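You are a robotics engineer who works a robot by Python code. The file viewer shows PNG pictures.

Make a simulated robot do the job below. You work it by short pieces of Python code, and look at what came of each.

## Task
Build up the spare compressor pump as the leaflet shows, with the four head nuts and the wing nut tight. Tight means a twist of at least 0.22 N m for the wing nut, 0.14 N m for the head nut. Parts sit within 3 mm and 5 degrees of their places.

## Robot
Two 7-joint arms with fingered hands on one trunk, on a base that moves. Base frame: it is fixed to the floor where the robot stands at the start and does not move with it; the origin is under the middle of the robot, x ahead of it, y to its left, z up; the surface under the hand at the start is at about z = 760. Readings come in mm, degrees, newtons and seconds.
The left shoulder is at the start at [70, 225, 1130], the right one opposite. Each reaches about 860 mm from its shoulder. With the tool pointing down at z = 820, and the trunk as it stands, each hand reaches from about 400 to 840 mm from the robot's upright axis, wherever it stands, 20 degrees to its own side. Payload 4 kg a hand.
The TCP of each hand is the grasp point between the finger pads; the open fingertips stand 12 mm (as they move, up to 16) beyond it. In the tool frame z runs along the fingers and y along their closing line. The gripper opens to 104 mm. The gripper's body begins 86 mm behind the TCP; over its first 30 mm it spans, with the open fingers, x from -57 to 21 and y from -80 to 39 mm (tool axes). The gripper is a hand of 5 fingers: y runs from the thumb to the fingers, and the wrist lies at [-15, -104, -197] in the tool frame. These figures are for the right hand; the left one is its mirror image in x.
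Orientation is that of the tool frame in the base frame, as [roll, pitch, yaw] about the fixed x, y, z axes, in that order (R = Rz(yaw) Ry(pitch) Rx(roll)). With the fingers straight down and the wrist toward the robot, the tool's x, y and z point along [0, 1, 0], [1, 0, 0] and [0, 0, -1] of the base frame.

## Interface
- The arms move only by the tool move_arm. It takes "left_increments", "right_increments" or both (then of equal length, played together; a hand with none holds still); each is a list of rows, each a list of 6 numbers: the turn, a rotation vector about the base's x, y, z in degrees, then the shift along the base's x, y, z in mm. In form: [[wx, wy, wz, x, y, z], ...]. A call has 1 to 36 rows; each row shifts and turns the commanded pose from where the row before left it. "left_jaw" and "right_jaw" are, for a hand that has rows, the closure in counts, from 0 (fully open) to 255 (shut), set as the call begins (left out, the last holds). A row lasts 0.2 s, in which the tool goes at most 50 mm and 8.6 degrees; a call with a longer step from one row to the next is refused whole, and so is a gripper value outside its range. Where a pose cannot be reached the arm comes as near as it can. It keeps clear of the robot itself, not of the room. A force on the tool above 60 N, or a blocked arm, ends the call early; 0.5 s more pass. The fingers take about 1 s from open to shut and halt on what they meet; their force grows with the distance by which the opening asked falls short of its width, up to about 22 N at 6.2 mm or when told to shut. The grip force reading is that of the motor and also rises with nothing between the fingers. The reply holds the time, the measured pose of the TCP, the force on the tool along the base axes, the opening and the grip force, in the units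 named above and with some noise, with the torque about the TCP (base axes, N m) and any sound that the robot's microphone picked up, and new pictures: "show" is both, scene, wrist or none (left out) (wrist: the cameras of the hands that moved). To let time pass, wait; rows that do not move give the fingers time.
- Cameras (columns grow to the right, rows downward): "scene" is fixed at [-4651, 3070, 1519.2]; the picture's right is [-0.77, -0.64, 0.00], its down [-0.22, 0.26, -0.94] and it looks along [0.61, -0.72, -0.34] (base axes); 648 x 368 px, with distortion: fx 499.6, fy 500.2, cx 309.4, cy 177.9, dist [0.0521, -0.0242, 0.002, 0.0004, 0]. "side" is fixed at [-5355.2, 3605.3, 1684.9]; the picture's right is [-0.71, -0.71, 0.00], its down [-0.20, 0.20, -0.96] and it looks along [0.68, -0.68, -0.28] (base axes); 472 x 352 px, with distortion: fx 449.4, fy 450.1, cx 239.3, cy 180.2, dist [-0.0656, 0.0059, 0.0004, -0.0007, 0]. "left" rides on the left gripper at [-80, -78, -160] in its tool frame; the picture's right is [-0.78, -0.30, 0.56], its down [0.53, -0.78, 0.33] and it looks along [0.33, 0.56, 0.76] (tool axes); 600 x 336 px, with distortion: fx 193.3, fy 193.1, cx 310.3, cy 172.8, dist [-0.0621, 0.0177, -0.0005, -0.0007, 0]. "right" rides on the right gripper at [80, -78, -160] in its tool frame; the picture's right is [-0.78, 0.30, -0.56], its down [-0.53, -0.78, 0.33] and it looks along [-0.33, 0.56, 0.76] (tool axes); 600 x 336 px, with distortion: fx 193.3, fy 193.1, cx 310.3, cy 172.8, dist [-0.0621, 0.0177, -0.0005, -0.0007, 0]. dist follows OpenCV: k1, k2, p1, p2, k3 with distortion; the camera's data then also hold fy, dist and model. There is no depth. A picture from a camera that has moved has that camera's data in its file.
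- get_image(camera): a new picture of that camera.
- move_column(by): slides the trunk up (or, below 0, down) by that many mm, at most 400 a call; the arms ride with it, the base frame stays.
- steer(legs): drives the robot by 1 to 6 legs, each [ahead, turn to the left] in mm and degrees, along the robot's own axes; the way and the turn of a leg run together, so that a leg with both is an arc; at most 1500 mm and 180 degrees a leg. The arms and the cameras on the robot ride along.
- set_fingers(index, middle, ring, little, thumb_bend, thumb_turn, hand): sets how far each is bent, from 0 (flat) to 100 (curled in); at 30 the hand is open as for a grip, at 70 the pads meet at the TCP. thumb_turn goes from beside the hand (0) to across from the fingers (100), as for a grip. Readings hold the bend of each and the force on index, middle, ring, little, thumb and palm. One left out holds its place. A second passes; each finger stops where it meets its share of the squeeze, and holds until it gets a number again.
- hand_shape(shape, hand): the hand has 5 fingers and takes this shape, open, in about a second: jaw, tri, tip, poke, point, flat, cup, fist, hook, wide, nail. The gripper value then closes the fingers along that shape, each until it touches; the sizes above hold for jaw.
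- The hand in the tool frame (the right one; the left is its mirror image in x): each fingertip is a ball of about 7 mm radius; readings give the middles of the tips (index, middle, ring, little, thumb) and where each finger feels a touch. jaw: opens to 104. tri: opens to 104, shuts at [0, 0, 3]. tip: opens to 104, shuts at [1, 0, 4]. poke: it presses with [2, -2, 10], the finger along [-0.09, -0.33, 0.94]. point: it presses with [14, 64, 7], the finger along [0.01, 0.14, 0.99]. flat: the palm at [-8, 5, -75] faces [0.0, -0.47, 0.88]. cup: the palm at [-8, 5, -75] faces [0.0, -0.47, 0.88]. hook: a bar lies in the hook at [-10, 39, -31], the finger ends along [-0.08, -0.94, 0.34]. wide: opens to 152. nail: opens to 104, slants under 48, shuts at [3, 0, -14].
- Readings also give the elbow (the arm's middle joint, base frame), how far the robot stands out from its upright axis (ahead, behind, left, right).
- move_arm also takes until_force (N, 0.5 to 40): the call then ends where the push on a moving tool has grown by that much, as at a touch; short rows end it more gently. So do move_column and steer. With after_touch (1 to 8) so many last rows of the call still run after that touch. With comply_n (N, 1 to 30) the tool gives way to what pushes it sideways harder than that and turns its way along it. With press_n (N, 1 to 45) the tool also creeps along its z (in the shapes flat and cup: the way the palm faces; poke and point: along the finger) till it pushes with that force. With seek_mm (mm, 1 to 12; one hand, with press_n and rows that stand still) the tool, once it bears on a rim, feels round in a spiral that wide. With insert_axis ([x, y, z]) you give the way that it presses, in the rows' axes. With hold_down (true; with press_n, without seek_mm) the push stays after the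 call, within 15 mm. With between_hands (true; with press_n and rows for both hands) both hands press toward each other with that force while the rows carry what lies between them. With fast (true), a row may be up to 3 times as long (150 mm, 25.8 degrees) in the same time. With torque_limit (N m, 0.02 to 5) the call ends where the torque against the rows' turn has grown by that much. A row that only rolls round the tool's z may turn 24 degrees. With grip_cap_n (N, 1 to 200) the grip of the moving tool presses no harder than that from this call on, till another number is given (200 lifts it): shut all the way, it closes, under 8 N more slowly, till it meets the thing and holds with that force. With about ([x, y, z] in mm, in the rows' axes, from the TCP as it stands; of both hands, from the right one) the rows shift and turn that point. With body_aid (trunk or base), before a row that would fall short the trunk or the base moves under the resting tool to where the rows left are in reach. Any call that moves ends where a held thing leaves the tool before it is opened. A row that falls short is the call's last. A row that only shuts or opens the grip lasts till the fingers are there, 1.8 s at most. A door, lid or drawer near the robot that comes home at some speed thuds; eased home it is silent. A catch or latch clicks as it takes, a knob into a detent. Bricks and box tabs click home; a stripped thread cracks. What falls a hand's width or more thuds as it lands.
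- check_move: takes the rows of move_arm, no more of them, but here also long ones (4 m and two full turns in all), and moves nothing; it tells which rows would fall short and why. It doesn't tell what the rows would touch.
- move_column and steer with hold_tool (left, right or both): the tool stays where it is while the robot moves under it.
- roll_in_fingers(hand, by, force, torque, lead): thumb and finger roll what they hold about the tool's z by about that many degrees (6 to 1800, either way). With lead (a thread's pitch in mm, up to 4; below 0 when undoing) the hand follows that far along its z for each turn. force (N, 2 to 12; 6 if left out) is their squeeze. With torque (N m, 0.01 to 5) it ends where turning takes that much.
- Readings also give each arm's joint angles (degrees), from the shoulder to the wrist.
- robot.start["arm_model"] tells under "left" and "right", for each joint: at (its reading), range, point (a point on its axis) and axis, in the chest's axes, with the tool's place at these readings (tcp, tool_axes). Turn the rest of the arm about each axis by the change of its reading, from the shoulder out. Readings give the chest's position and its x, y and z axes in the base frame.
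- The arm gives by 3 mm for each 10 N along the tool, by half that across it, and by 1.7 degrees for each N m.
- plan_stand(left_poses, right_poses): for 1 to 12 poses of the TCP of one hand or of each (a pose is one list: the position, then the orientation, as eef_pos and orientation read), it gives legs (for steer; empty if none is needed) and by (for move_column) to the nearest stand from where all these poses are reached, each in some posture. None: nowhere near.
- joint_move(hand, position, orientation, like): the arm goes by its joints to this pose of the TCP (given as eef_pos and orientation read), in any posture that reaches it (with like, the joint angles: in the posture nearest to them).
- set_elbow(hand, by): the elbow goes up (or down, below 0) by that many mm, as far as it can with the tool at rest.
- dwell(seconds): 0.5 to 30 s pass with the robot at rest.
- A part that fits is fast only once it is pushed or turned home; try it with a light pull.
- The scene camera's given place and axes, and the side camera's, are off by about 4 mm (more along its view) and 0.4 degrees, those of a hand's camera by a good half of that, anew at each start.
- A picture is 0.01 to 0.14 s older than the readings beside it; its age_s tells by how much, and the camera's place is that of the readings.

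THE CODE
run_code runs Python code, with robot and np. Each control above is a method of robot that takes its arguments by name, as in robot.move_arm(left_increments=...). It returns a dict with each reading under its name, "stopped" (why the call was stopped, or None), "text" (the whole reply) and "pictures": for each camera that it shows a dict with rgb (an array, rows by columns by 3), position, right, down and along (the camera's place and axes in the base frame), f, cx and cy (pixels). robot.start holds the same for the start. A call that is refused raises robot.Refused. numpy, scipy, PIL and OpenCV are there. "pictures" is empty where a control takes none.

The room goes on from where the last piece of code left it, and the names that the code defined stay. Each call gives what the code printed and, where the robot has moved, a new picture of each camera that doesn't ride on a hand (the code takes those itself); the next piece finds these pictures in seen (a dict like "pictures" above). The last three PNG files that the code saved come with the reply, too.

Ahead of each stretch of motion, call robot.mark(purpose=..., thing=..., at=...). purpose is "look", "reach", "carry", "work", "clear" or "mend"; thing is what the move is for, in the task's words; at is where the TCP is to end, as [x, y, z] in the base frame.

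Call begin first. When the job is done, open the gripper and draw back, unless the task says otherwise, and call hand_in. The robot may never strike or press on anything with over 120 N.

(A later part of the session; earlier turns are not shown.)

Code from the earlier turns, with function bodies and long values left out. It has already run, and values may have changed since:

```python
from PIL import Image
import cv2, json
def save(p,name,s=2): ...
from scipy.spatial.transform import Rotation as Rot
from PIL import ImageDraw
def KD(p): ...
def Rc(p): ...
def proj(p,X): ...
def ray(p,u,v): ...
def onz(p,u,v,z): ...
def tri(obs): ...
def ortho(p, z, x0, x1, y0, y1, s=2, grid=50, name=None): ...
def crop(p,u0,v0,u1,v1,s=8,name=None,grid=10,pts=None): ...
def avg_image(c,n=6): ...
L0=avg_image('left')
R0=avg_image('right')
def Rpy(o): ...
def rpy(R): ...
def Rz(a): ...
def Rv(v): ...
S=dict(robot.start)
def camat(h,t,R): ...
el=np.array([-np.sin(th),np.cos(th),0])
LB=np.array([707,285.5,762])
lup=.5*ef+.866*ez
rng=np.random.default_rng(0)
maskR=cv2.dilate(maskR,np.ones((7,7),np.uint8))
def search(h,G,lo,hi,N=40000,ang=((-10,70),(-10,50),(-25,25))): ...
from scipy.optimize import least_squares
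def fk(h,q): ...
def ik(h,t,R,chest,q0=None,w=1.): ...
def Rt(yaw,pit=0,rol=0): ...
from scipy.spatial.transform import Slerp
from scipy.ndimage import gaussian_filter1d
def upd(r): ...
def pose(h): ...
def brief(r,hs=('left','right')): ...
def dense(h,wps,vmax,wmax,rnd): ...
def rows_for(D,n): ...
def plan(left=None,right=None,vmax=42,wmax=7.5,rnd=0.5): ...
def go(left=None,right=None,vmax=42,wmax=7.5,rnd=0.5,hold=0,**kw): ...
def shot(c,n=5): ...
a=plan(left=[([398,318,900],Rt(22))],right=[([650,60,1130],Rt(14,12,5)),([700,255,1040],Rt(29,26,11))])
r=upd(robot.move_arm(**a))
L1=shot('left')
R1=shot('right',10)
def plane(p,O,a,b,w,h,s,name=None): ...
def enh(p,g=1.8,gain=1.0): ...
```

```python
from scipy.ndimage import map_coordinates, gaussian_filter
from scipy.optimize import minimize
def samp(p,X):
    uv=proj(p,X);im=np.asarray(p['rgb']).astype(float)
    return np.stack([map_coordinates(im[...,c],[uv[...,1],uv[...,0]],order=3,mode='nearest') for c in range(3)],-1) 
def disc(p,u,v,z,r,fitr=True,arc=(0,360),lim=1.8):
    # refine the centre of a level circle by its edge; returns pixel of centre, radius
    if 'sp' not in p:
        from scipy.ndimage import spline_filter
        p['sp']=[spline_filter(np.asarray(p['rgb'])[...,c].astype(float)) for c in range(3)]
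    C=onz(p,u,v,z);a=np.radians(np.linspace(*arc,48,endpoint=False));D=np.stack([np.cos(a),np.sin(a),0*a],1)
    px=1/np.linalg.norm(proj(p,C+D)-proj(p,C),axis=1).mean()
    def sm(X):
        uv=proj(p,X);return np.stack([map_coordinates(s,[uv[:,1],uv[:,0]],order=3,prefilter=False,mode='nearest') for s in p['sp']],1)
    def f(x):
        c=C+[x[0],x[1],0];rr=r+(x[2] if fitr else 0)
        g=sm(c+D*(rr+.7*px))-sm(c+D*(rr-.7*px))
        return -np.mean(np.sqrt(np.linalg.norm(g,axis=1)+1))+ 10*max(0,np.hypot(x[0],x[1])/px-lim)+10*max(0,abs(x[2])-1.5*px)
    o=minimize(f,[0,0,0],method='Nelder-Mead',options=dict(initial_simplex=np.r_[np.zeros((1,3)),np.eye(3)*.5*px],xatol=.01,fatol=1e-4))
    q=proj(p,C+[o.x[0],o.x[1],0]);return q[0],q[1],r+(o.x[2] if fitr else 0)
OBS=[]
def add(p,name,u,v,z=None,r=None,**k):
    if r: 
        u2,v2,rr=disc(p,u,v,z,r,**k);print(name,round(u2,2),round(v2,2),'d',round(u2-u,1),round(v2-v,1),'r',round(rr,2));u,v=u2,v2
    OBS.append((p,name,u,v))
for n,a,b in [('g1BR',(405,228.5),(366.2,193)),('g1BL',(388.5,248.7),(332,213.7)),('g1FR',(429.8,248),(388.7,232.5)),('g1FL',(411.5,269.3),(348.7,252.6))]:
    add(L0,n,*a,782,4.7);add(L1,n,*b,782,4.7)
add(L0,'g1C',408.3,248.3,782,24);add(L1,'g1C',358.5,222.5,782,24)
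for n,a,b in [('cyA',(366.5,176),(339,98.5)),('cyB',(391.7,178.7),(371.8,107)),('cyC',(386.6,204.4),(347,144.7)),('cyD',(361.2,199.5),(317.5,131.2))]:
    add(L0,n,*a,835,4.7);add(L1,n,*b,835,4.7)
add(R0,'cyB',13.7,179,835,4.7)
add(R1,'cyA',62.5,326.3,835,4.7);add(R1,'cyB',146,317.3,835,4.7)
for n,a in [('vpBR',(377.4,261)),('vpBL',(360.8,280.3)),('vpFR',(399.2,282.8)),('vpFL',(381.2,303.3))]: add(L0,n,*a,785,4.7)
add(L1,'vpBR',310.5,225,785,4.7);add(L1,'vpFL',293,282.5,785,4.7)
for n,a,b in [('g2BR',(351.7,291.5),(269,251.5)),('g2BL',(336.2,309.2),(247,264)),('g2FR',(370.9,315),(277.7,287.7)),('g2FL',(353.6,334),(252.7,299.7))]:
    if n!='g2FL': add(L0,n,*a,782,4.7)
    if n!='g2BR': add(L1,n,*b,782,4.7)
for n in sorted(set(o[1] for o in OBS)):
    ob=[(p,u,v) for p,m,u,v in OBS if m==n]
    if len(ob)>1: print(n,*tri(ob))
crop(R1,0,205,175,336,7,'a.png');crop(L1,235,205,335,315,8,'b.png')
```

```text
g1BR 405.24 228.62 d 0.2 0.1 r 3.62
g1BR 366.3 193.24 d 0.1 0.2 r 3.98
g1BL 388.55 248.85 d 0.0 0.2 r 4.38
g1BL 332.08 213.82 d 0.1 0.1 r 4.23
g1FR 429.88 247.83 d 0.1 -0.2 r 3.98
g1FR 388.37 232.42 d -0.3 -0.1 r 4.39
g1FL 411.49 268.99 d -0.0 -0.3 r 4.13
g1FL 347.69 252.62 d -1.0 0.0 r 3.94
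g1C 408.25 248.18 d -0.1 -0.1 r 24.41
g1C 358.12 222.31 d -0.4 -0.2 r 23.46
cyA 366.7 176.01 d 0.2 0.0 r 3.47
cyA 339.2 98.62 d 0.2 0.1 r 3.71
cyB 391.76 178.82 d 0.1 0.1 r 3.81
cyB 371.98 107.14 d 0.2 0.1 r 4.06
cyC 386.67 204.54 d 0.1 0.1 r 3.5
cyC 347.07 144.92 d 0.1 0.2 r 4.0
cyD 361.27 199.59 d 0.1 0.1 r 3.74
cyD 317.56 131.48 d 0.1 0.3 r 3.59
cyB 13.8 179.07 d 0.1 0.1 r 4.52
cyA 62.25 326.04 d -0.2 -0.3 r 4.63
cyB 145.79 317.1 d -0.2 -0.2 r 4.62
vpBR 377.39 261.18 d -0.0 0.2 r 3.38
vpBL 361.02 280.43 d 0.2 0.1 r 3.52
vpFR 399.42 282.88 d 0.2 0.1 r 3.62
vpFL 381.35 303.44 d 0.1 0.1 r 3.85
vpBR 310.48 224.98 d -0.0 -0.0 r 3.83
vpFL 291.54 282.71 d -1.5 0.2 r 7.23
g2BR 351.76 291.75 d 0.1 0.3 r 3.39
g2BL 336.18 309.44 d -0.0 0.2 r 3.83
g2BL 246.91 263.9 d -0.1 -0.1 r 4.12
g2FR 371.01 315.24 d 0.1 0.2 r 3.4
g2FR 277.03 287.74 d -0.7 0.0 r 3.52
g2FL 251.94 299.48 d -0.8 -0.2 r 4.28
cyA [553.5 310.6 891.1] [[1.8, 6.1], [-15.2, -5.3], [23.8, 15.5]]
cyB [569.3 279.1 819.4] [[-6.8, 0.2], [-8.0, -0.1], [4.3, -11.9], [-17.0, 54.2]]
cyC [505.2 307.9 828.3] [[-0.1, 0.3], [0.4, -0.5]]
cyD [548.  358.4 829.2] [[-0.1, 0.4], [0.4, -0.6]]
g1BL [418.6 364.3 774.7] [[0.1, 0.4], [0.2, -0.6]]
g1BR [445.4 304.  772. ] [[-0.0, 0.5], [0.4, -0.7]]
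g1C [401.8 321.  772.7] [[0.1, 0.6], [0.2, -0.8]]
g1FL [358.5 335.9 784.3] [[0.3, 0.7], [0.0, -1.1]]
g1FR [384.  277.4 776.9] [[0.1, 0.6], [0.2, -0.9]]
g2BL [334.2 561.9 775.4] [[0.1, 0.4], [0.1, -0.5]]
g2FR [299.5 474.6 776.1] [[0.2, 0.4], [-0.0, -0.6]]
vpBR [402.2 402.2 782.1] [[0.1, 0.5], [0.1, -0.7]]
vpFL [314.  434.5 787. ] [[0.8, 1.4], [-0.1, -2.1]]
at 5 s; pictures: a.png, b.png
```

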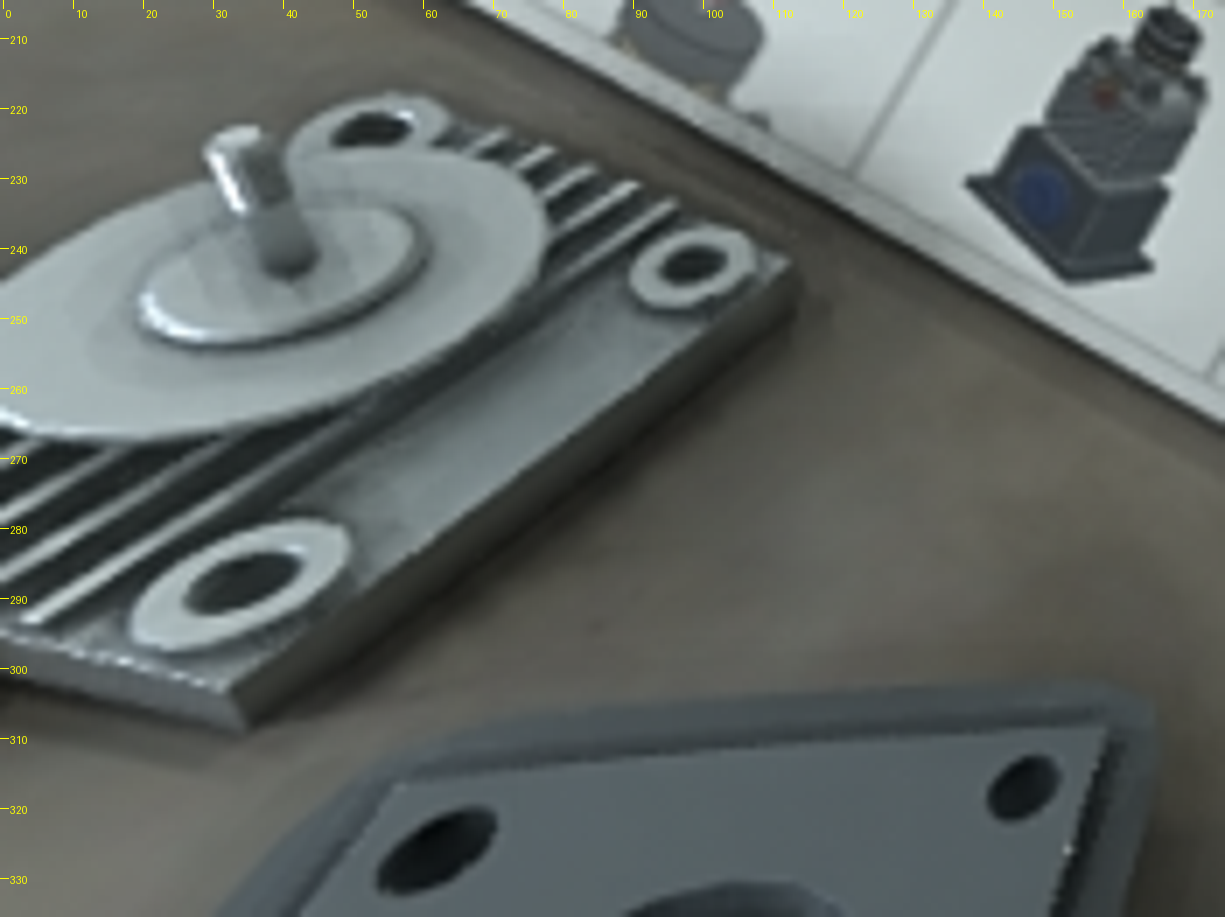

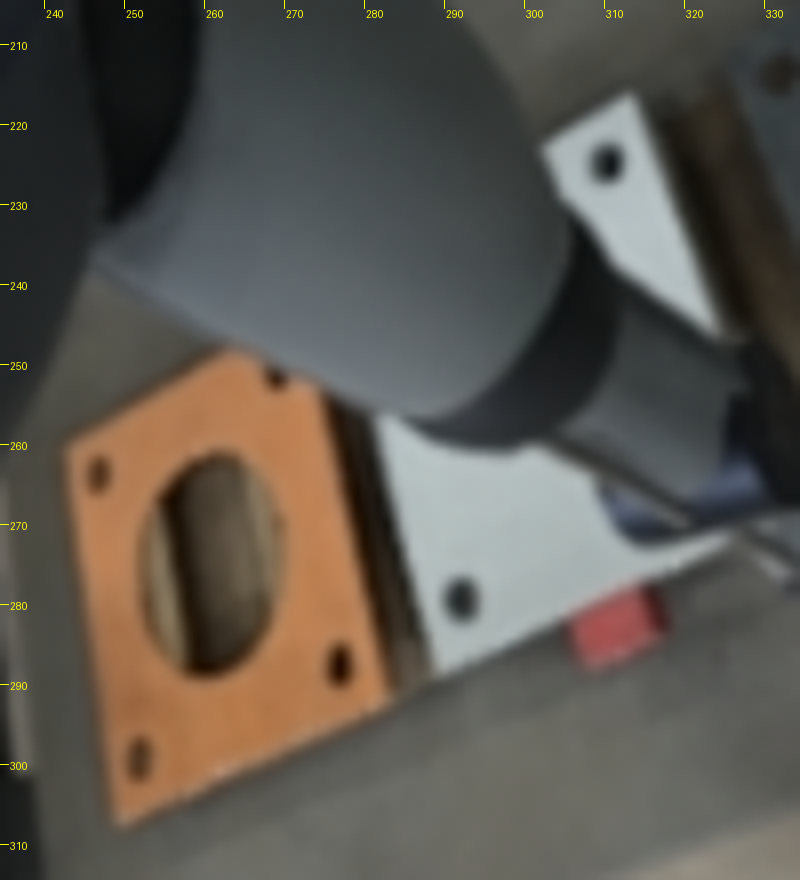

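```python
OBS=[o for o in OBS if not (o[0] is R1) and not (o[0] is L1 and o[1] in('vpFL','g1FL'))]
add(R1,'cyD',62.25,326.04);add(R1,'cyA',145.79,317.1);add(L1,'vpFL',292.2,279.4,782,4.5);add(L1,'g1FL',348.7,252.6)
add(R1,'hdBL',53,223,780,4.6);add(R1,'hdBR',98.5,242,780,4.6);add(R1,'hdFR',34,287.8,780,4.6)
add(L0,'hdBR',329,205.3,780,4,lim=1);add(L0,'hdFR',344.3,218.2,780,4,lim=1);add(L0,'hdFL',331.2,236,780,4,lim=1);add(L1,'hdBR',288,138.3,780,4,lim=1)
for n,a,b in [('stBL',(407.5,94.7),(117.7,147.7)),('stBR',(428.3,67.3),(171.2,158.5)),('stFR',(463.8,73.7),(161,198.3)),('stFL',(441,106),(100,191.5))]:
    add(L0,n,*a);add(R0,n,*b,977,3.5,lim=.7)
add(L0,'nut1',488.7,99.5,778,3.5);add(R0,'nut1',211.8,225.8,778,3.5)
add(L0,'ring',395,99.7,765,7);add(R0,'ring',197.5,140,765,7);add(R1,'ring',320,318.5,765,7)
add(L0,'dFL',444,143.5);add(R0,'dFL',109.3,215.3)
add(L0,'lfBR',365.5,151.5);add(R0,'lfBR',102.5,130.5);add(R1,'lfBR',224.3,292);add(L1,'lfBR',362.3,74)
SQ={'g1':['g1BR','g1BL','g1FL','g1FR'],'vp':['vpBR','vpBL','vpFL','vpFR'],'g2':['g2BR','g2BL','g2FL','g2FR'],'hd':['hdBR','hdBL','hdFL','hdFR'],'st':['stBR','stBL','stFL','stFR'],'cy':['cyA','cyD','cyC','cyB']}
CORN=np.array([[1,-1,0],[1,1,0],[-1,1,0],[-1,-1,0.]])
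INIT={'g1':[402,321,775,24],'vp':[358,420,780,22],'g2':[318,518,775,22],'hd':[555,480,780,22],'st':[612,104,977,22],'cy':[552,311,829,48]}
for p in (L0,L1,R0,R1): p.setdefault('raw',(p['position'].copy(),Rc(p)))
def corr(p,d,e=np.zeros(6)):
    pos,M=p['raw'];q={k:p[k] for k in ['f','fy','cx','cy','dist']}
    q['position']=pos+M.T@(d[:3]+e[:3]);M2=Rv(d[3:]+e[3:]).T@M;q['right'],q['down'],q['along']=M2;return q
CAL={'left':np.zeros(6),'right':np.zeros(6)}
def bundle(verbose=True,fixs=None):
    global CAL,SIDE,PT,SQP
    pics=[];[pics.append(o[0]) for o in OBS if not any(o[0] is q for q in pics)]
    sqn={m:(k,i) for k,v in SQ.items() for i,m in enumerate(v)};ks=[k for k in SQ if any(o[1] in SQ[k] for o in OBS)]
    free=sorted(n for n in set(o[1] for o in OBS) if n not in sqn and sum(o[1]==n for o in OBS)>1)
    x0=np.r_[CAL['left'],CAL['right'],66,np.zeros(6*len(pics)),np.ravel([INIT[k] for k in ks]),np.ravel([tri([(p,u,v) for p,m,u,v in OBS if m==n])[0] for n in free])]
    o1=13;o2=o1+6*len(pics);o3=o2+4*len(ks)
    def un(x):
        pts={n:x[o3+3*i:o3+3*i+3] for i,n in enumerate(free)}
        for i,k in enumerate(ks):
            c=x[o2+4*i:o2+4*i+4];Q=c[:3]+(CORN*x[12]/2)@Rz(c[3]).T
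            for j,m in enumerate(SQ[k]): pts[m]=Q[j]
        cams=[corr(p,x[:6] if p['hand']=='left' else x[6:12],x[o1+6*i:o1+6*i+6]) for i,p in enumerate(pics)]
        return pts,cams
    byp=[[o for o in OBS if o[0] is p and (o[1] in sqn or o[1] in free)] for p in pics]
    def f(x,rep=False):
        pts,cams=un(x);r=[]
        for c,ob in zip(cams,byp):
            e=proj(c,np.array([pts[o[1]] for o in ob]))-np.array([o[2:] for o in ob]);r.append(e.ravel()/.2)
            if rep: print(' '.join('%s(%.1f,%.1f)'%(o[1],*d) for o,d in zip(ob,e)))
        r=np.concatenate(r);r=np.sign(r)*np.sqrt(2*1.5**2*(np.sqrt(1+(r/1.5)**2)-1))
        return np.r_[r,x[:12]/np.tile([2,2,2.5,.25,.25,.25],2),x[o1:o2]/np.tile([.3,.3,.3,.06,.06,.06],len(pics)),(x[12]-(fixs or 66))/(.01 if fixs else 2)]
    o=least_squares(f,x0,x_scale='jac');x=o.x
    sd=np.sqrt(np.diag(np.linalg.inv(o.jac.T@o.jac)))
    CAL={'left':x[:6],'right':x[6:12]};SIDE=x[12];PT,cams=un(x);SQP={k:x[o2+4*i:o2+4*i+4] for i,k in enumerate(ks)}
    for p,c in zip(pics,cams):
        for k in ['position','right','down','along']: p[k]=c[k]
    with np.printoptions(precision=2):
        if verbose: f(x,True)
        print('cal',x[:12],'\nsd',sd[:12],'side',round(x[12],2),round(sd[12],2))
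        for i,k in enumerate(ks): print(k,SQP[k],sd[o2+4*i:o2+4*i+4]);INIT[k]=SQP[k]
    print({n:PT[n].round(1).tolist() for n in free})
bundle()
```

```text
vpFL 292.26 279.5 d 0.1 0.1 r 4.02
hdBL 52.48 223.31 d -0.5 0.3 r 4.58
hdBR 98.58 242.37 d 0.1 0.4 r 5.0
hdFR 34.25 287.68 d 0.3 -0.1 r 4.96
hdBR 329.17 205.32 d 0.2 0.0 r 3.51
hdFR 344.38 218.25 d 0.1 0.1 r 3.46
hdFL 331.36 236.06 d 0.2 0.1 r 3.48
hdBR 287.79 137.92 d -0.2 -0.4 r 7.76
stBL 117.61 147.95 d -0.1 0.2 r 3.16
stBR 171.02 158.36 d -0.2 -0.1 r 3.65
stFR 161.14 198.64 d 0.1 0.3 r 3.65
stFL 100.05 191.73 d 0.0 0.2 r 3.03
nut1 488.68 99.79 d -0.0 0.3 r 2.83
nut1 211.72 225.88 d -0.1 0.1 r 3.15
ring 394.02 99.94 d -1.0 0.2 r 7.97
ring 197.65 140.21 d 0.2 0.2 r 6.52
ring 319.94 318.85 d -0.1 0.3 r 6.99
g1BR(-0.0,0.0) g1BL(-0.0,-0.1) g1FR(-0.0,0.1) g1FL(-0.1,0.4) g1C(0.0,0.1) cyA(0.1,-0.0) cyB(0.1,0.0) cyC(-0.0,-0.1) cyD(0.0,0.0) vpBR(-0.0,0.0) vpBL(-0.0,-0.1) vpFR(-0.0,0.1) vpFL(0.0,-0.1) g2BR(0.0,-0.1) g2BL(0.1,-0.0) g2FR(-0.1,-0.0) hdBR(0.1,0.2) hdFR(-0.0,0.0) hdFL(0.1,0.2) stBL(0.1,0.0) stBR(-0.2,0.2) stFR(0.3,0.2) stFL(-0.2,-1.5) nut1(-0.0,-0.0) ring(-0.0,-0.5) dFL(0.0,0.0) lfBR(-0.1,-0.1)
g1BR(-0.1,-0.1) g1BL(0.1,-0.0) g1FR(0.2,-0.0) g1C(0.0,-0.1) cyA(0.1,-0.0) cyB(-0.3,0.1) cyC(-0.1,-0.0) cyD(0.1,-0.1) vpBR(-0.0,-0.0) g2BL(0.0,0.1) g2FR(-0.1,0.0) g2FL(0.0,-0.0) vpFL(0.0,0.1) g1FL(0.0,0.0) hdBR(-0.4,-0.5) lfBR(0.2,0.4)
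cyB(0.1,0.0) stBL(0.0,-0.1) stBR(0.5,-0.2) stFR(-0.2,-0.1) stFL(-0.0,0.6) nut1(0.0,0.0) ring(0.0,0.1) dFL(-0.0,-0.0) lfBR(-0.3,-0.3)
cyD(-0.1,-0.1) cyA(0.1,-0.0) hdBL(0.1,0.2) hdBR(-0.3,0.1) hdFR(0.0,-0.1) ring(-0.2,-0.0) lfBR(0.4,0.1)
cal [ 0.01 -0.39 -2.96 -0.16  0.07  0.21 -0.19  1.16 -1.    0.07 -0.03  0.21] 
sd [1.11 1.32 1.28 0.13 0.12 0.13 1.43 1.21 1.36 0.15 0.14 0.11] side 66.12 0.2
g1 [398.83 320.29 775.89  23.02] [1.17 1.28 2.01 0.21]
vp [356.45 419.51 783.05  23.1 ] [1.2  1.4  1.96 0.26]
g2 [314.19 518.9  776.84  22.96] [1.29 1.54 2.01 0.27]
hd [553.13 480.47 786.29  26.18] [1.28 1.54 1.95 0.19]
st [610.29 103.5  977.6   23.03] [1.25 1.27 1.77 0.2 ]
cy [548.27 309.82 832.33  49.4 ] [1.19 1.28 1.73 0.19]
{'dFL': [552.0, 127.9, 855.7], 'g1C': [399.1, 320.4, 773.9], 'lfBR': [705.6, 285.9, 763.5], 'nut1': [621.7, -35.2, 780.0], 'ring': [808.9, 119.3, 768.3]}
at 5 s; pictures: none, as the robot has not moved
```

```python
def fix(p):
    p.setdefault('raw',(p['position'].copy(),Rc(p)));c=corr(p,CAL[p['hand']])
    for k in ['position','right','down','along']: p[k]=c[k]
    return p
def shot(c,n=5):
    p=avg_image(c,n);p['tcp'],p['R']=pose(c);p['hand']=c;return fix(p)
def top(p,C,yaw=23,half=70,s=6,grid=10,gain=1.,circ=None):
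    R=Rz(yaw);C=np.array(C,float)
    im=plane(p,C+R@[half,half,0],-R[:,1],-R[:,0],2*half,2*half,s)
    im=Image.fromarray(np.clip(np.asarray(im)*gain,0,255).astype(np.uint8));d=ImageDraw.Draw(im,'RGBA');W=im.width
    if grid:
        for g in np.arange(-(half//grid)*grid,half+1,grid):
            k=(half-g)*s;al=90 if g==0 else 35
            d.line([(0,k),(W,k)],fill=(255,255,0,al));d.line([(k,0),(k,W)],fill=(255,255,0,al));d.text((2,k),str(int(g)),fill=(255,255,0));d.text((k+2,2),str(int(g)),fill=(255,255,0))
    for (a,b,r) in (circ or []):
        d.ellipse([(half-b-r)*s,(half-a-r)*s,(half-b+r)*s,(half-a+r)*s],outline=(255,0,255,255))
    return im
def tile(ims,name,cols=2):
    w=max(i.width for i in ims);h=max(i.height for i in ims);rows=(len(ims)+cols-1)//cols
    M=Image.new('RGB',(w*min(cols,len(ims)),h*rows))
    for k,i in enumerate(ims): M.paste(i,((k%cols)*w,(k//cols)*h))
    M.save(name)
H4=[(a,b,4.6) for a in(-33,33) for b in(-33,33)]
tile([top(L1,SQP['g1'][:3],gain=2.2,s=5),top(L0,SQP['g1'][:3],gain=2.2,s=5),top(L1,SQP['cy'][:3],49.4,gain=2,s=5),top(L0,SQP['cy'][:3],49.4,gain=2,s=5)],'a.png')
tile([top(L0,SQP['vp'][:3],gain=1.3,s=5),top(L0,SQP['g2'][:3],gain=1.3,s=5),top(L0,SQP['hd'][:3],26.2,gain=1.5,s=5),top(R1,SQP['hd'][:3],26.2,gain=1.3,s=5)],'b.png')
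```

```text
at 5 s; pictures: a.png, b.png
```

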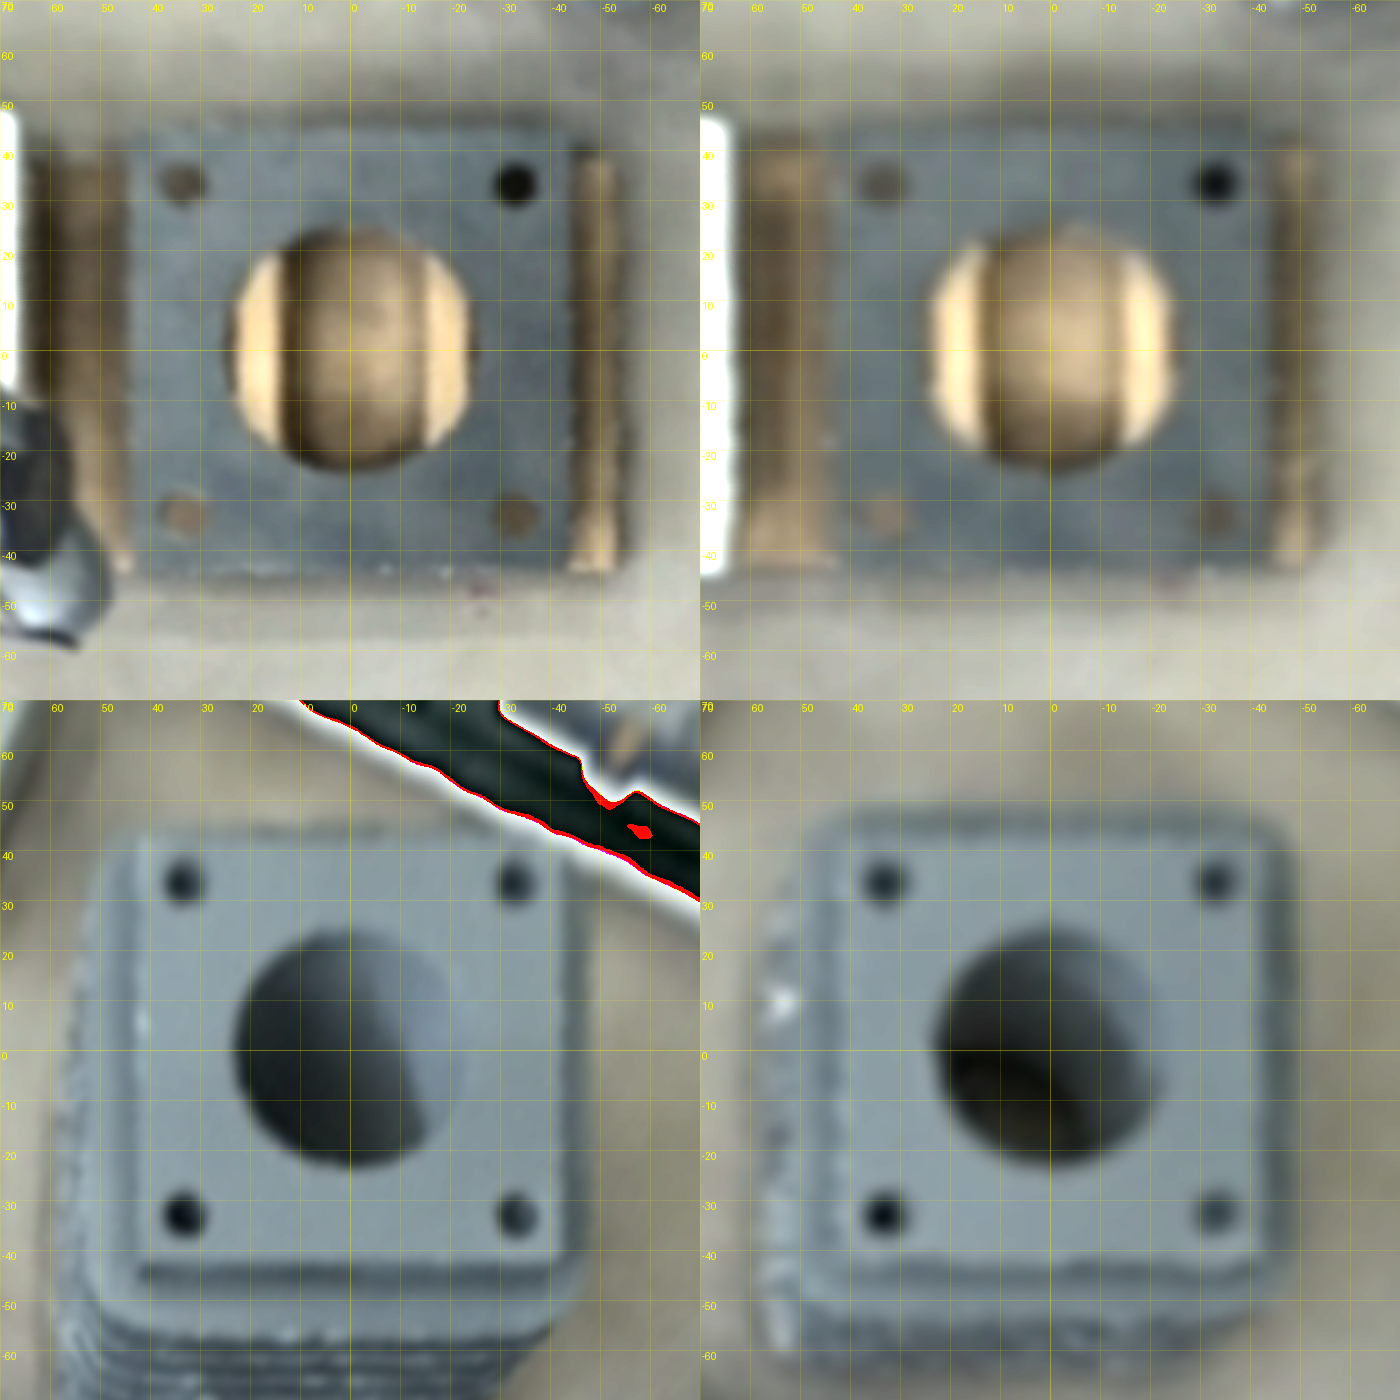

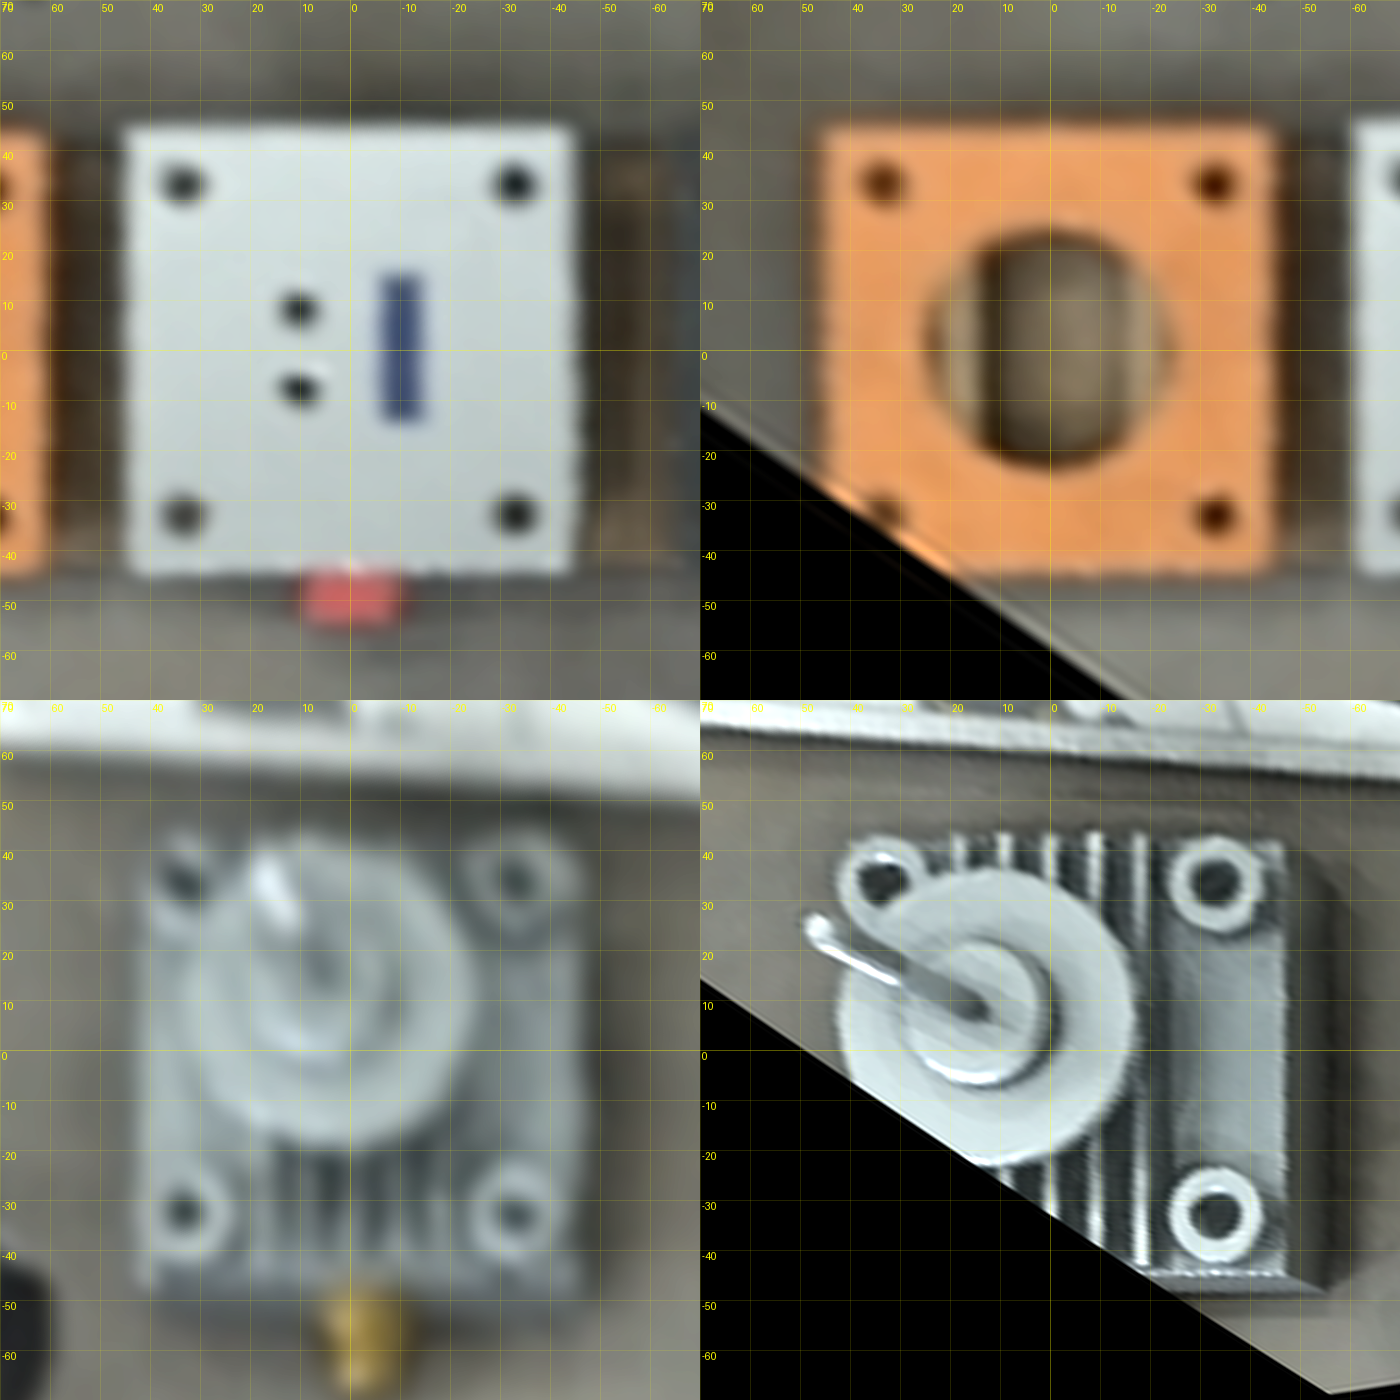

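```python
robot.mark(purpose='reach',thing='base gasket',at=[399,320,776])
r=upd(robot.hand_shape(shape='tri',hand='left'));print(r['text'])
L2=shot('left');save(L2,'a.png')
```

```text
time: 6.0
left_eef_pos: [396.8, 318.5, 900.7]
left_orientation: [179.9, 0.1, 111.8]
left_contact_force: [0.1, -0.6, -0.5]
left_torque: [0.05, 0.01, -0.02]
left_grip_width: 102.1
left_grip_force: 0.1
left_shape: tri
left_bend: [31.0, 30.0, 93.0, 92.0, 30.0, 97.0]
left_finger forces: [0.0, 0.0, 0.1, 0.1, 0.0, 0.0]
left_fingertips: [[-7.8, 58.2, 3.7], [9.1, 58.9, 3.8], [25.5, -7.0, -51.9], [36.8, -9.1, -54.9], [0.2, -58.6, 2.2]]
left_joint angles: [11.4, 72.7, -41.1, 135.5, 20.1, -76.9, 84.0]
left_elbow: [105.6, 534.7, 1145.5]
right_eef_pos: [700.3, 256.2, 1039.3]
right_orientation: [153.6, -10.0, 123.7]
right_contact_force: [-0.6, -0.4, -0.9]
right_torque: [0.0, -0.01, 0.02]
right_grip_width: 103.8
right_grip_force: 0.1
right_shape: jaw
right_bend: [30.0, 30.0, 30.0, 30.0, 30.0, 97.0]
right_finger forces: [0.0, 0.0, 0.1, 0.1, 0.0, 0.1]
right_fingertips: [[5.3, 57.7, 3.6], [-10.6, 59.7, 3.7], [-27.4, 59.2, 0.8], [-42.5, 57.4, -19.4], [0.0, -58.6, 1.9]]
right_joint angles: [79.9, -15.6, -89.2, 39.2, -134.1, 26.0, -129.1]
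right_elbow: [378.8, -116.7, 1197.4]
trunk travel left (down, up): [-745.0, 195.0]
robot x, y, heading: [-2.9, 2.7, 0.2]
stands out: [774.0, 270.0, 611.0, 308.0]
chest position: [0.1, -0.3, 1251.4]
chest axes: [[1.0, 0.0, -0.0001], [0.0, 1.0, -0.0003], [0.0001, 0.0003, 1.0]]
at 6 s; pictures: scene, side, a.png
```

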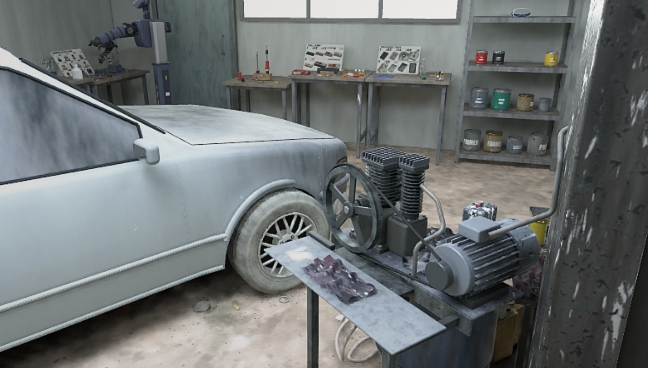

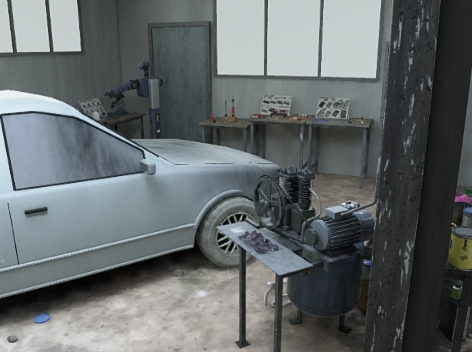

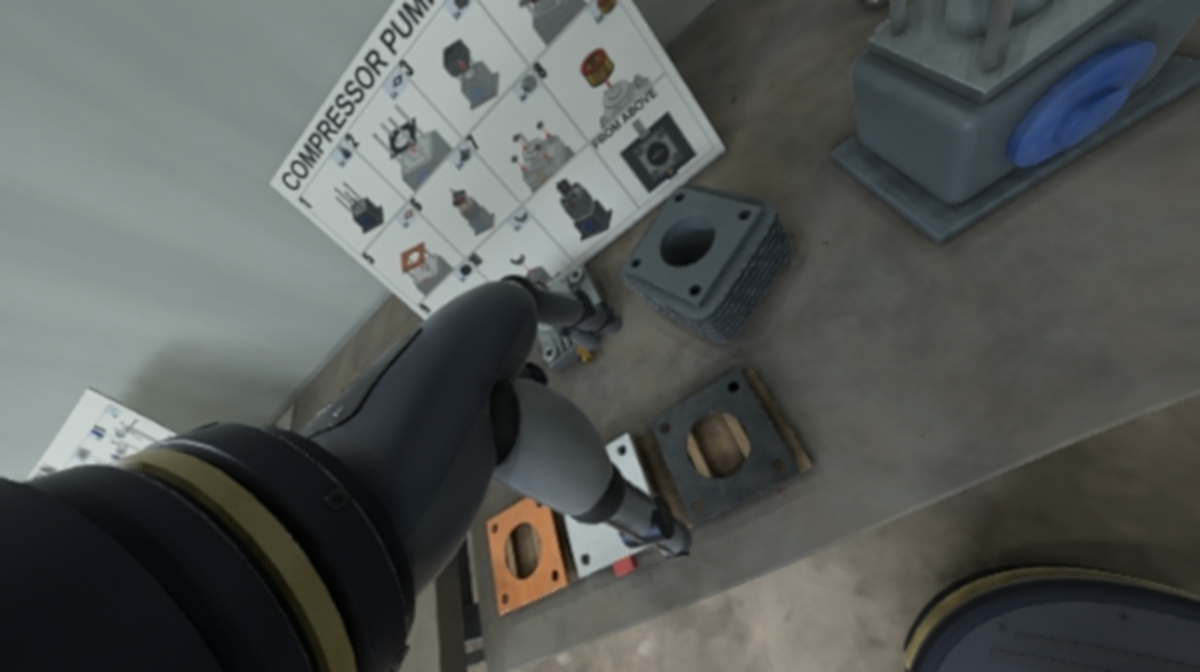

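```python
ps=[robot.get_image(camera='left')['pictures']['left']['position'] for i in range(3)];print(ps)
ST=SQP['st'][:3].copy()
G=np.array([ST+Rz(23)@[a,b,c] for a in(-50,50) for b in(-50,50) for c in(-125,0,50)])
chest=np.array(S['chest position']);res=[]
for i in range(30000):
    t=rng.uniform([560,-220,880],[800,0,1100]);ang=[rng.uniform(30,85),rng.uniform(0,40),rng.uniform(-25,25)];R=Rt(*ang)
    p=camat('right',t,R);uv=proj(p,G)
    if uv[:,0].min()<3 or uv[:,0].max()>596 or uv[:,1].min()<3 or uv[:,1].max()>332: continue
    if maskR[uv[:,1].astype(int),uv[:,0].astype(int)].any(): continue
    w=t+R@[-15,-104,-197]
    if np.linalg.norm(w-chest-[70,-225,0])>605: continue
    if ((np.array([t,p['position'],w])-ST)@el).max()>-190: continue
    d=ST-p['position'];res.append((np.linalg.norm(d),np.degrees(np.arctan2(d[1],d[0])),np.degrees(np.arcsin(d[2]/np.linalg.norm(d))),*t,*ang,*p['position']))
res.sort(key=lambda r:r[0]-2*r[1]);print(len(res))
for r_ in res[:12]:
    q,e,mg,elb=ik('right',np.array(r_[3:6]),Rt(*r_[6:9]),chest,S['right_joint angles']);print(np.array(r_).round(),q.round(),round(mg),elb.round())
```

```text
[array([ 353.3,  215.8, 1061.1]), array([ 353.3,  215.8, 1061.1]), array([ 353.3,  215.8, 1061.1])]
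3874
[ 285.   89.  -38.  682.  -83.  977.   44.    0.   20.  608. -121. 1153.] [  77.   30.  -83.   72.  -90.   48. -172.] 0 [ 359. -373. 1189.]
[ 289.   85.  -26.  690.  -71.  962.   58.   18.   14.  586. -156. 1103.] [  94.   15. -142.   46. -156.  -45.  -86.] 5 [ 392. -300. 1257.]
[ 296.   85.  -29.  719.  -86.  992.   46.   23.   13.  590. -155. 1120.] [  97.   21. -139.   55. -148.  -32.  -90.] 8 [ 383. -330. 1274.]
[ 308.   91.  -42.  721.  -57. 1035.   44.   17.   20.  614. -127. 1183.] [  80.   31.  -84.   74.  -90.   33. -172.] 0 [ 359. -378. 1203.]
[ 300.   85.  -22.  708.  -77.  971.   42.   28.   25.  588. -173. 1091.] [  88.   22. -132.   48. -145.  -41.  -92.] 15 [ 382. -333. 1227.]
[ 299.   85.  -22.  710.  -75.  974.   47.   30.   19.  586. -174. 1087.] [  88.   21. -132.   47. -146.  -42.  -96.] 15 [ 383. -330. 1229.]
[ 300.   85.  -31.  732.  -53. 1046.   49.   39.   13.  588. -153. 1131.] [  93.   23. -127.   53. -140.  -37. -106.] 20 [ 381. -337. 1256.]
[ 284.   77.  -27.  695.  -78.  989.   36.   28.   18.  554. -143. 1107.] [  94.   30. -128.   71. -134.  -18. -110.] 19 [ 363. -378. 1260.]
[ 294.   82.  -27.  671.  -80.  960.   56.   14.   15.  574. -157. 1110.] [  88.   35. -110.   85.  -90.   17. -172.] 0 [ 352. -397. 1237.]
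[ 300.   85.  -40.  682.  -74. 1007.   49.    7.   16.  590. -126. 1171.] [  83.   33.  -91.   79.  -90.   39. -172.] 0 [ 356. -387. 1217.]
[ 290.   80.  -10.  689.  -82.  919.   40.   32.   24.  558. -178. 1028.] [  81.   25. -126.   52. -139.  -38. -107.] 21 [ 369. -352. 1190.]
[ 293.   80.  -22.  689.  -76.  969.   41.   29.   22.  561. -164. 1087.] [  91.   27. -130.   61. -141.  -31. -101.] 17 [ 371. -361. 1241.]
at 6 s; pictures: none, as the robot has not moved
```

```python
r=upd(robot.hand_shape(shape='jaw',hand='left'))
g=SQP['g1'];Rg=Rt(23)
tg=np.array([g[0],g[1],0])-3*el
aR=[([690,110,1085],Rt(29,24,13)),([690,-75,1000],Rt(30,20,16))]
a=plan(left=[(tg+[0,0,800],Rg)],right=aR);print(robot.check_move(**a)['text'])
robot.mark(purpose='reach',thing='base gasket',at=(tg+[0,0,776]).tolist())
r=upd(robot.move_arm(**a));brief(r);print(r['right_joint angles'],r['left_fingertips'])
L2=shot('left');R2=shot('right');save(L2,'a.png');save(R2,'b.png')
```

```text
every row is in reach
left fingertips at the last pose, as now bent (base frame): [[456.0, 334.0, 797.0], [450.0, 350.0, 796.0], [437.0, 361.0, 798.0], [428.0, 376.0, 815.0], [345.0, 293.0, 798.0]]
right fingertips at the last pose, as now bent (base frame): [[734.0, -41.0, 1019.0], [745.0, -54.0, 1014.0], [754.0, -69.0, 1014.0], [758.0, -89.0, 1026.0], [642.0, -102.0, 979.0]]
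t 9.4 stopped None
  left [400.1, 316.0, 800.0] [-179.9, 0.1, 113.3] F [-0.5, 0.2, 0.7] T [0.01, 0.01, 0.05] w 103.9 g 0.1 ff [0.0, 0.0, 0.1, 0.0, 0.0, 0.1]
  right [689.2, -74.9, 998.9] [159.1, -14.9, 126.0] F [0.6, 0.4, -0.2] T [0.0, -0.03, -0.01] w 103.8 g 0.1 ff [0.0, 0.0, 0.1, 0.0, 0.0, 0.0]
[79.2, 36.1, -92.4, 76.9, -88.1, 20.6, -172.3] [[-5.4, 58.0, 3.3], [10.9, 59.2, 4.5], [27.1, 59.5, 0.5], [41.2, 55.1, -17.9], [0.1, -60.0, 2.1]]
at 9 s; pictures: scene, side, a.png, b.png
```

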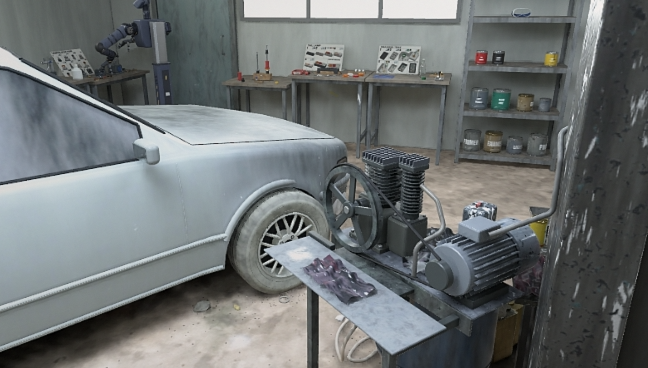

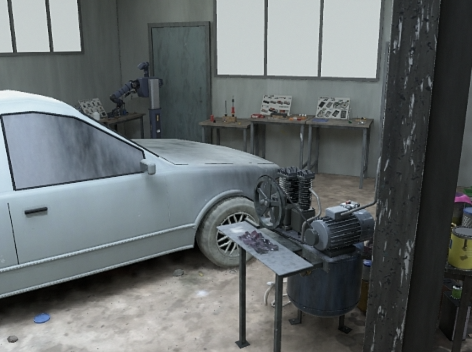

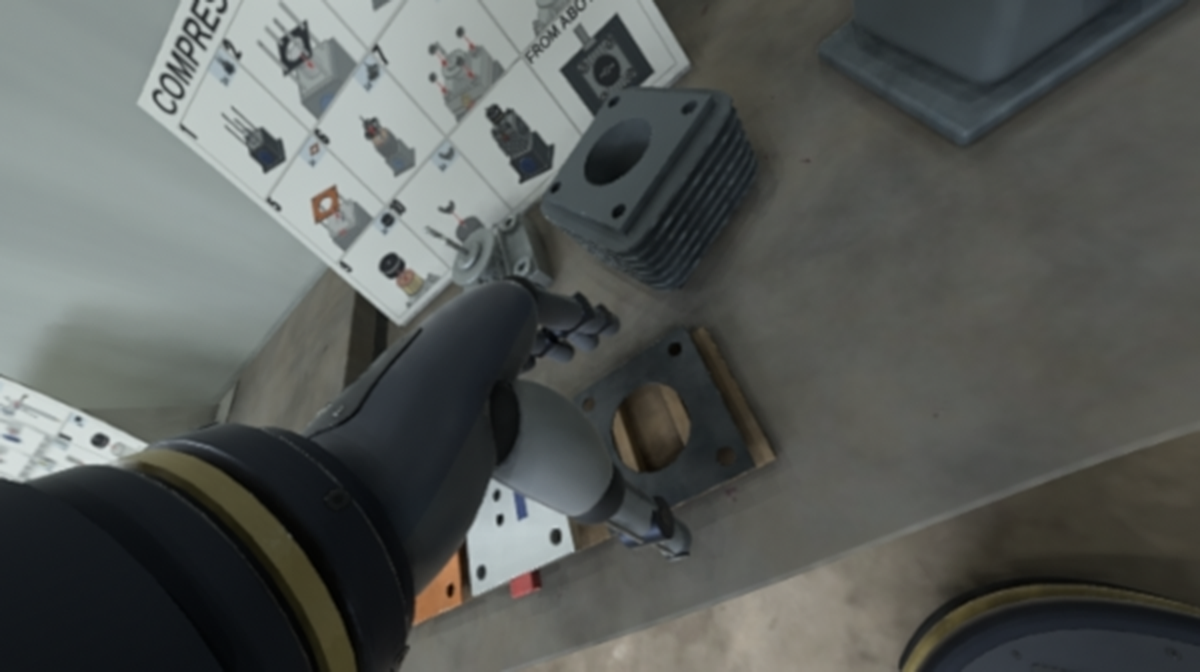

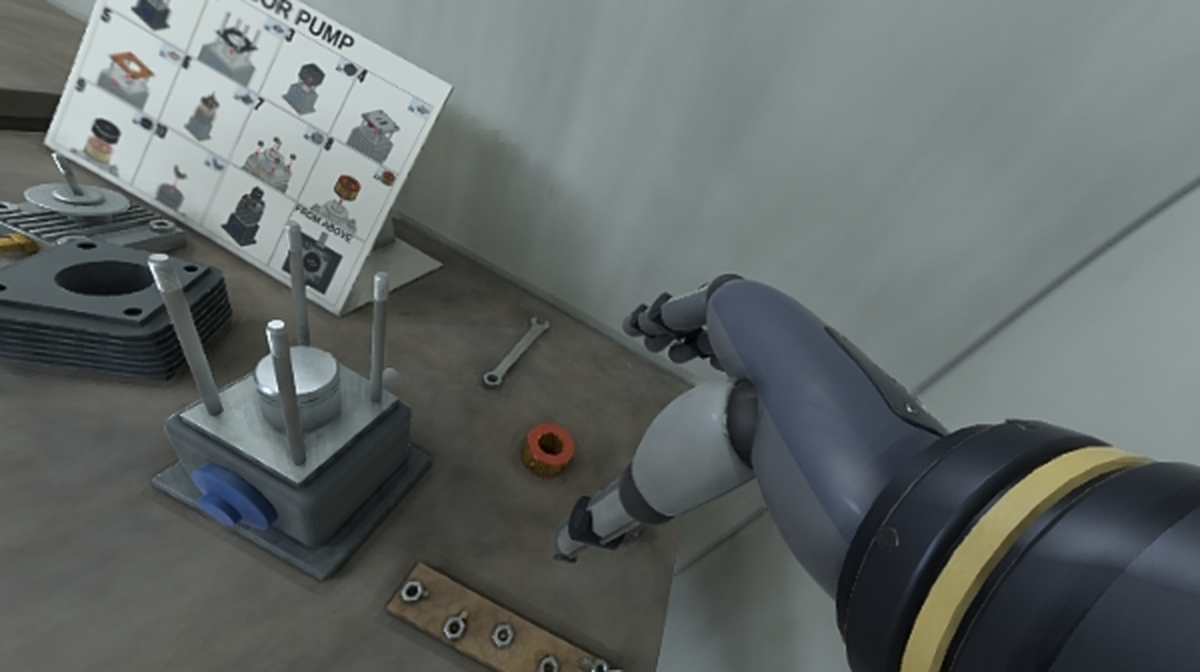

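```python
def auto(p,names,r=4.5,lim=1.5,**k):
    for n in names:
        q=proj(p,PT[n]);add(p,n,q[0],q[1],PT[n][2],r,lim=lim,**k)
auto(L2,['g1BR','g1BL','g1FR','cyA','cyB','cyC','cyD','vpFL','vpFR','g2FR','hdFR']);auto(L2,['g1C'],24)
auto(R2,['cyA','cyB','cyC','cyD']);auto(R2,['ring'],6.8)
crop(R2,65,100,205,245,8,'a.png',pts=[PT[n] for n in SQ['st']])
crop(R2,185,270,315,336,9,'b.png',pts=[PT['nut1']])
crop(enh(L2,1,1.8),205,35,385,150,7,'c.png')
```

```text
g1BR 336.97 174.1 d 0.5 -1.0 r 4.17
g1BL 293.67 201.8 d 0.2 -1.0 r 4.87
g1FR 362.37 227.69 d 0.7 -1.1 r 4.88
cyA 306.3 50.51 d 0.4 -0.6 r 4.13
cyB 344.07 53.39 d 0.7 -0.9 r 4.32
cyC 308.76 105.12 d 0.7 -1.1 r 4.23
cyD 277.2 93.34 d 0.3 -0.8 r 4.0
vpFL 240.18 285.75 d 0.4 -1.3 r 4.22
vpFR 277.48 267.8 d 0.6 -1.3 r 4.29
g2FR 224.69 294.78 d 0.5 -1.0 r 3.9
hdFR 260.28 133.18 d 0.3 -0.7 r 3.46
g1C 324.08 213.18 d 0.2 -1.0 r 24.29
cyA 95.02 133.93 d -1.1 -0.2 r 4.37
cyB 66.05 155.48 d -1.2 -0.3 r 4.6
cyC -3.53 143.58 d -0.9 -0.5 r 4.23
cyD 42.98 122.48 d -1.3 -0.5 r 4.54
ring 245.75 188.67 d -0.5 -0.2 r 6.29
at 9 s; pictures: a.png, b.png, c.png
```

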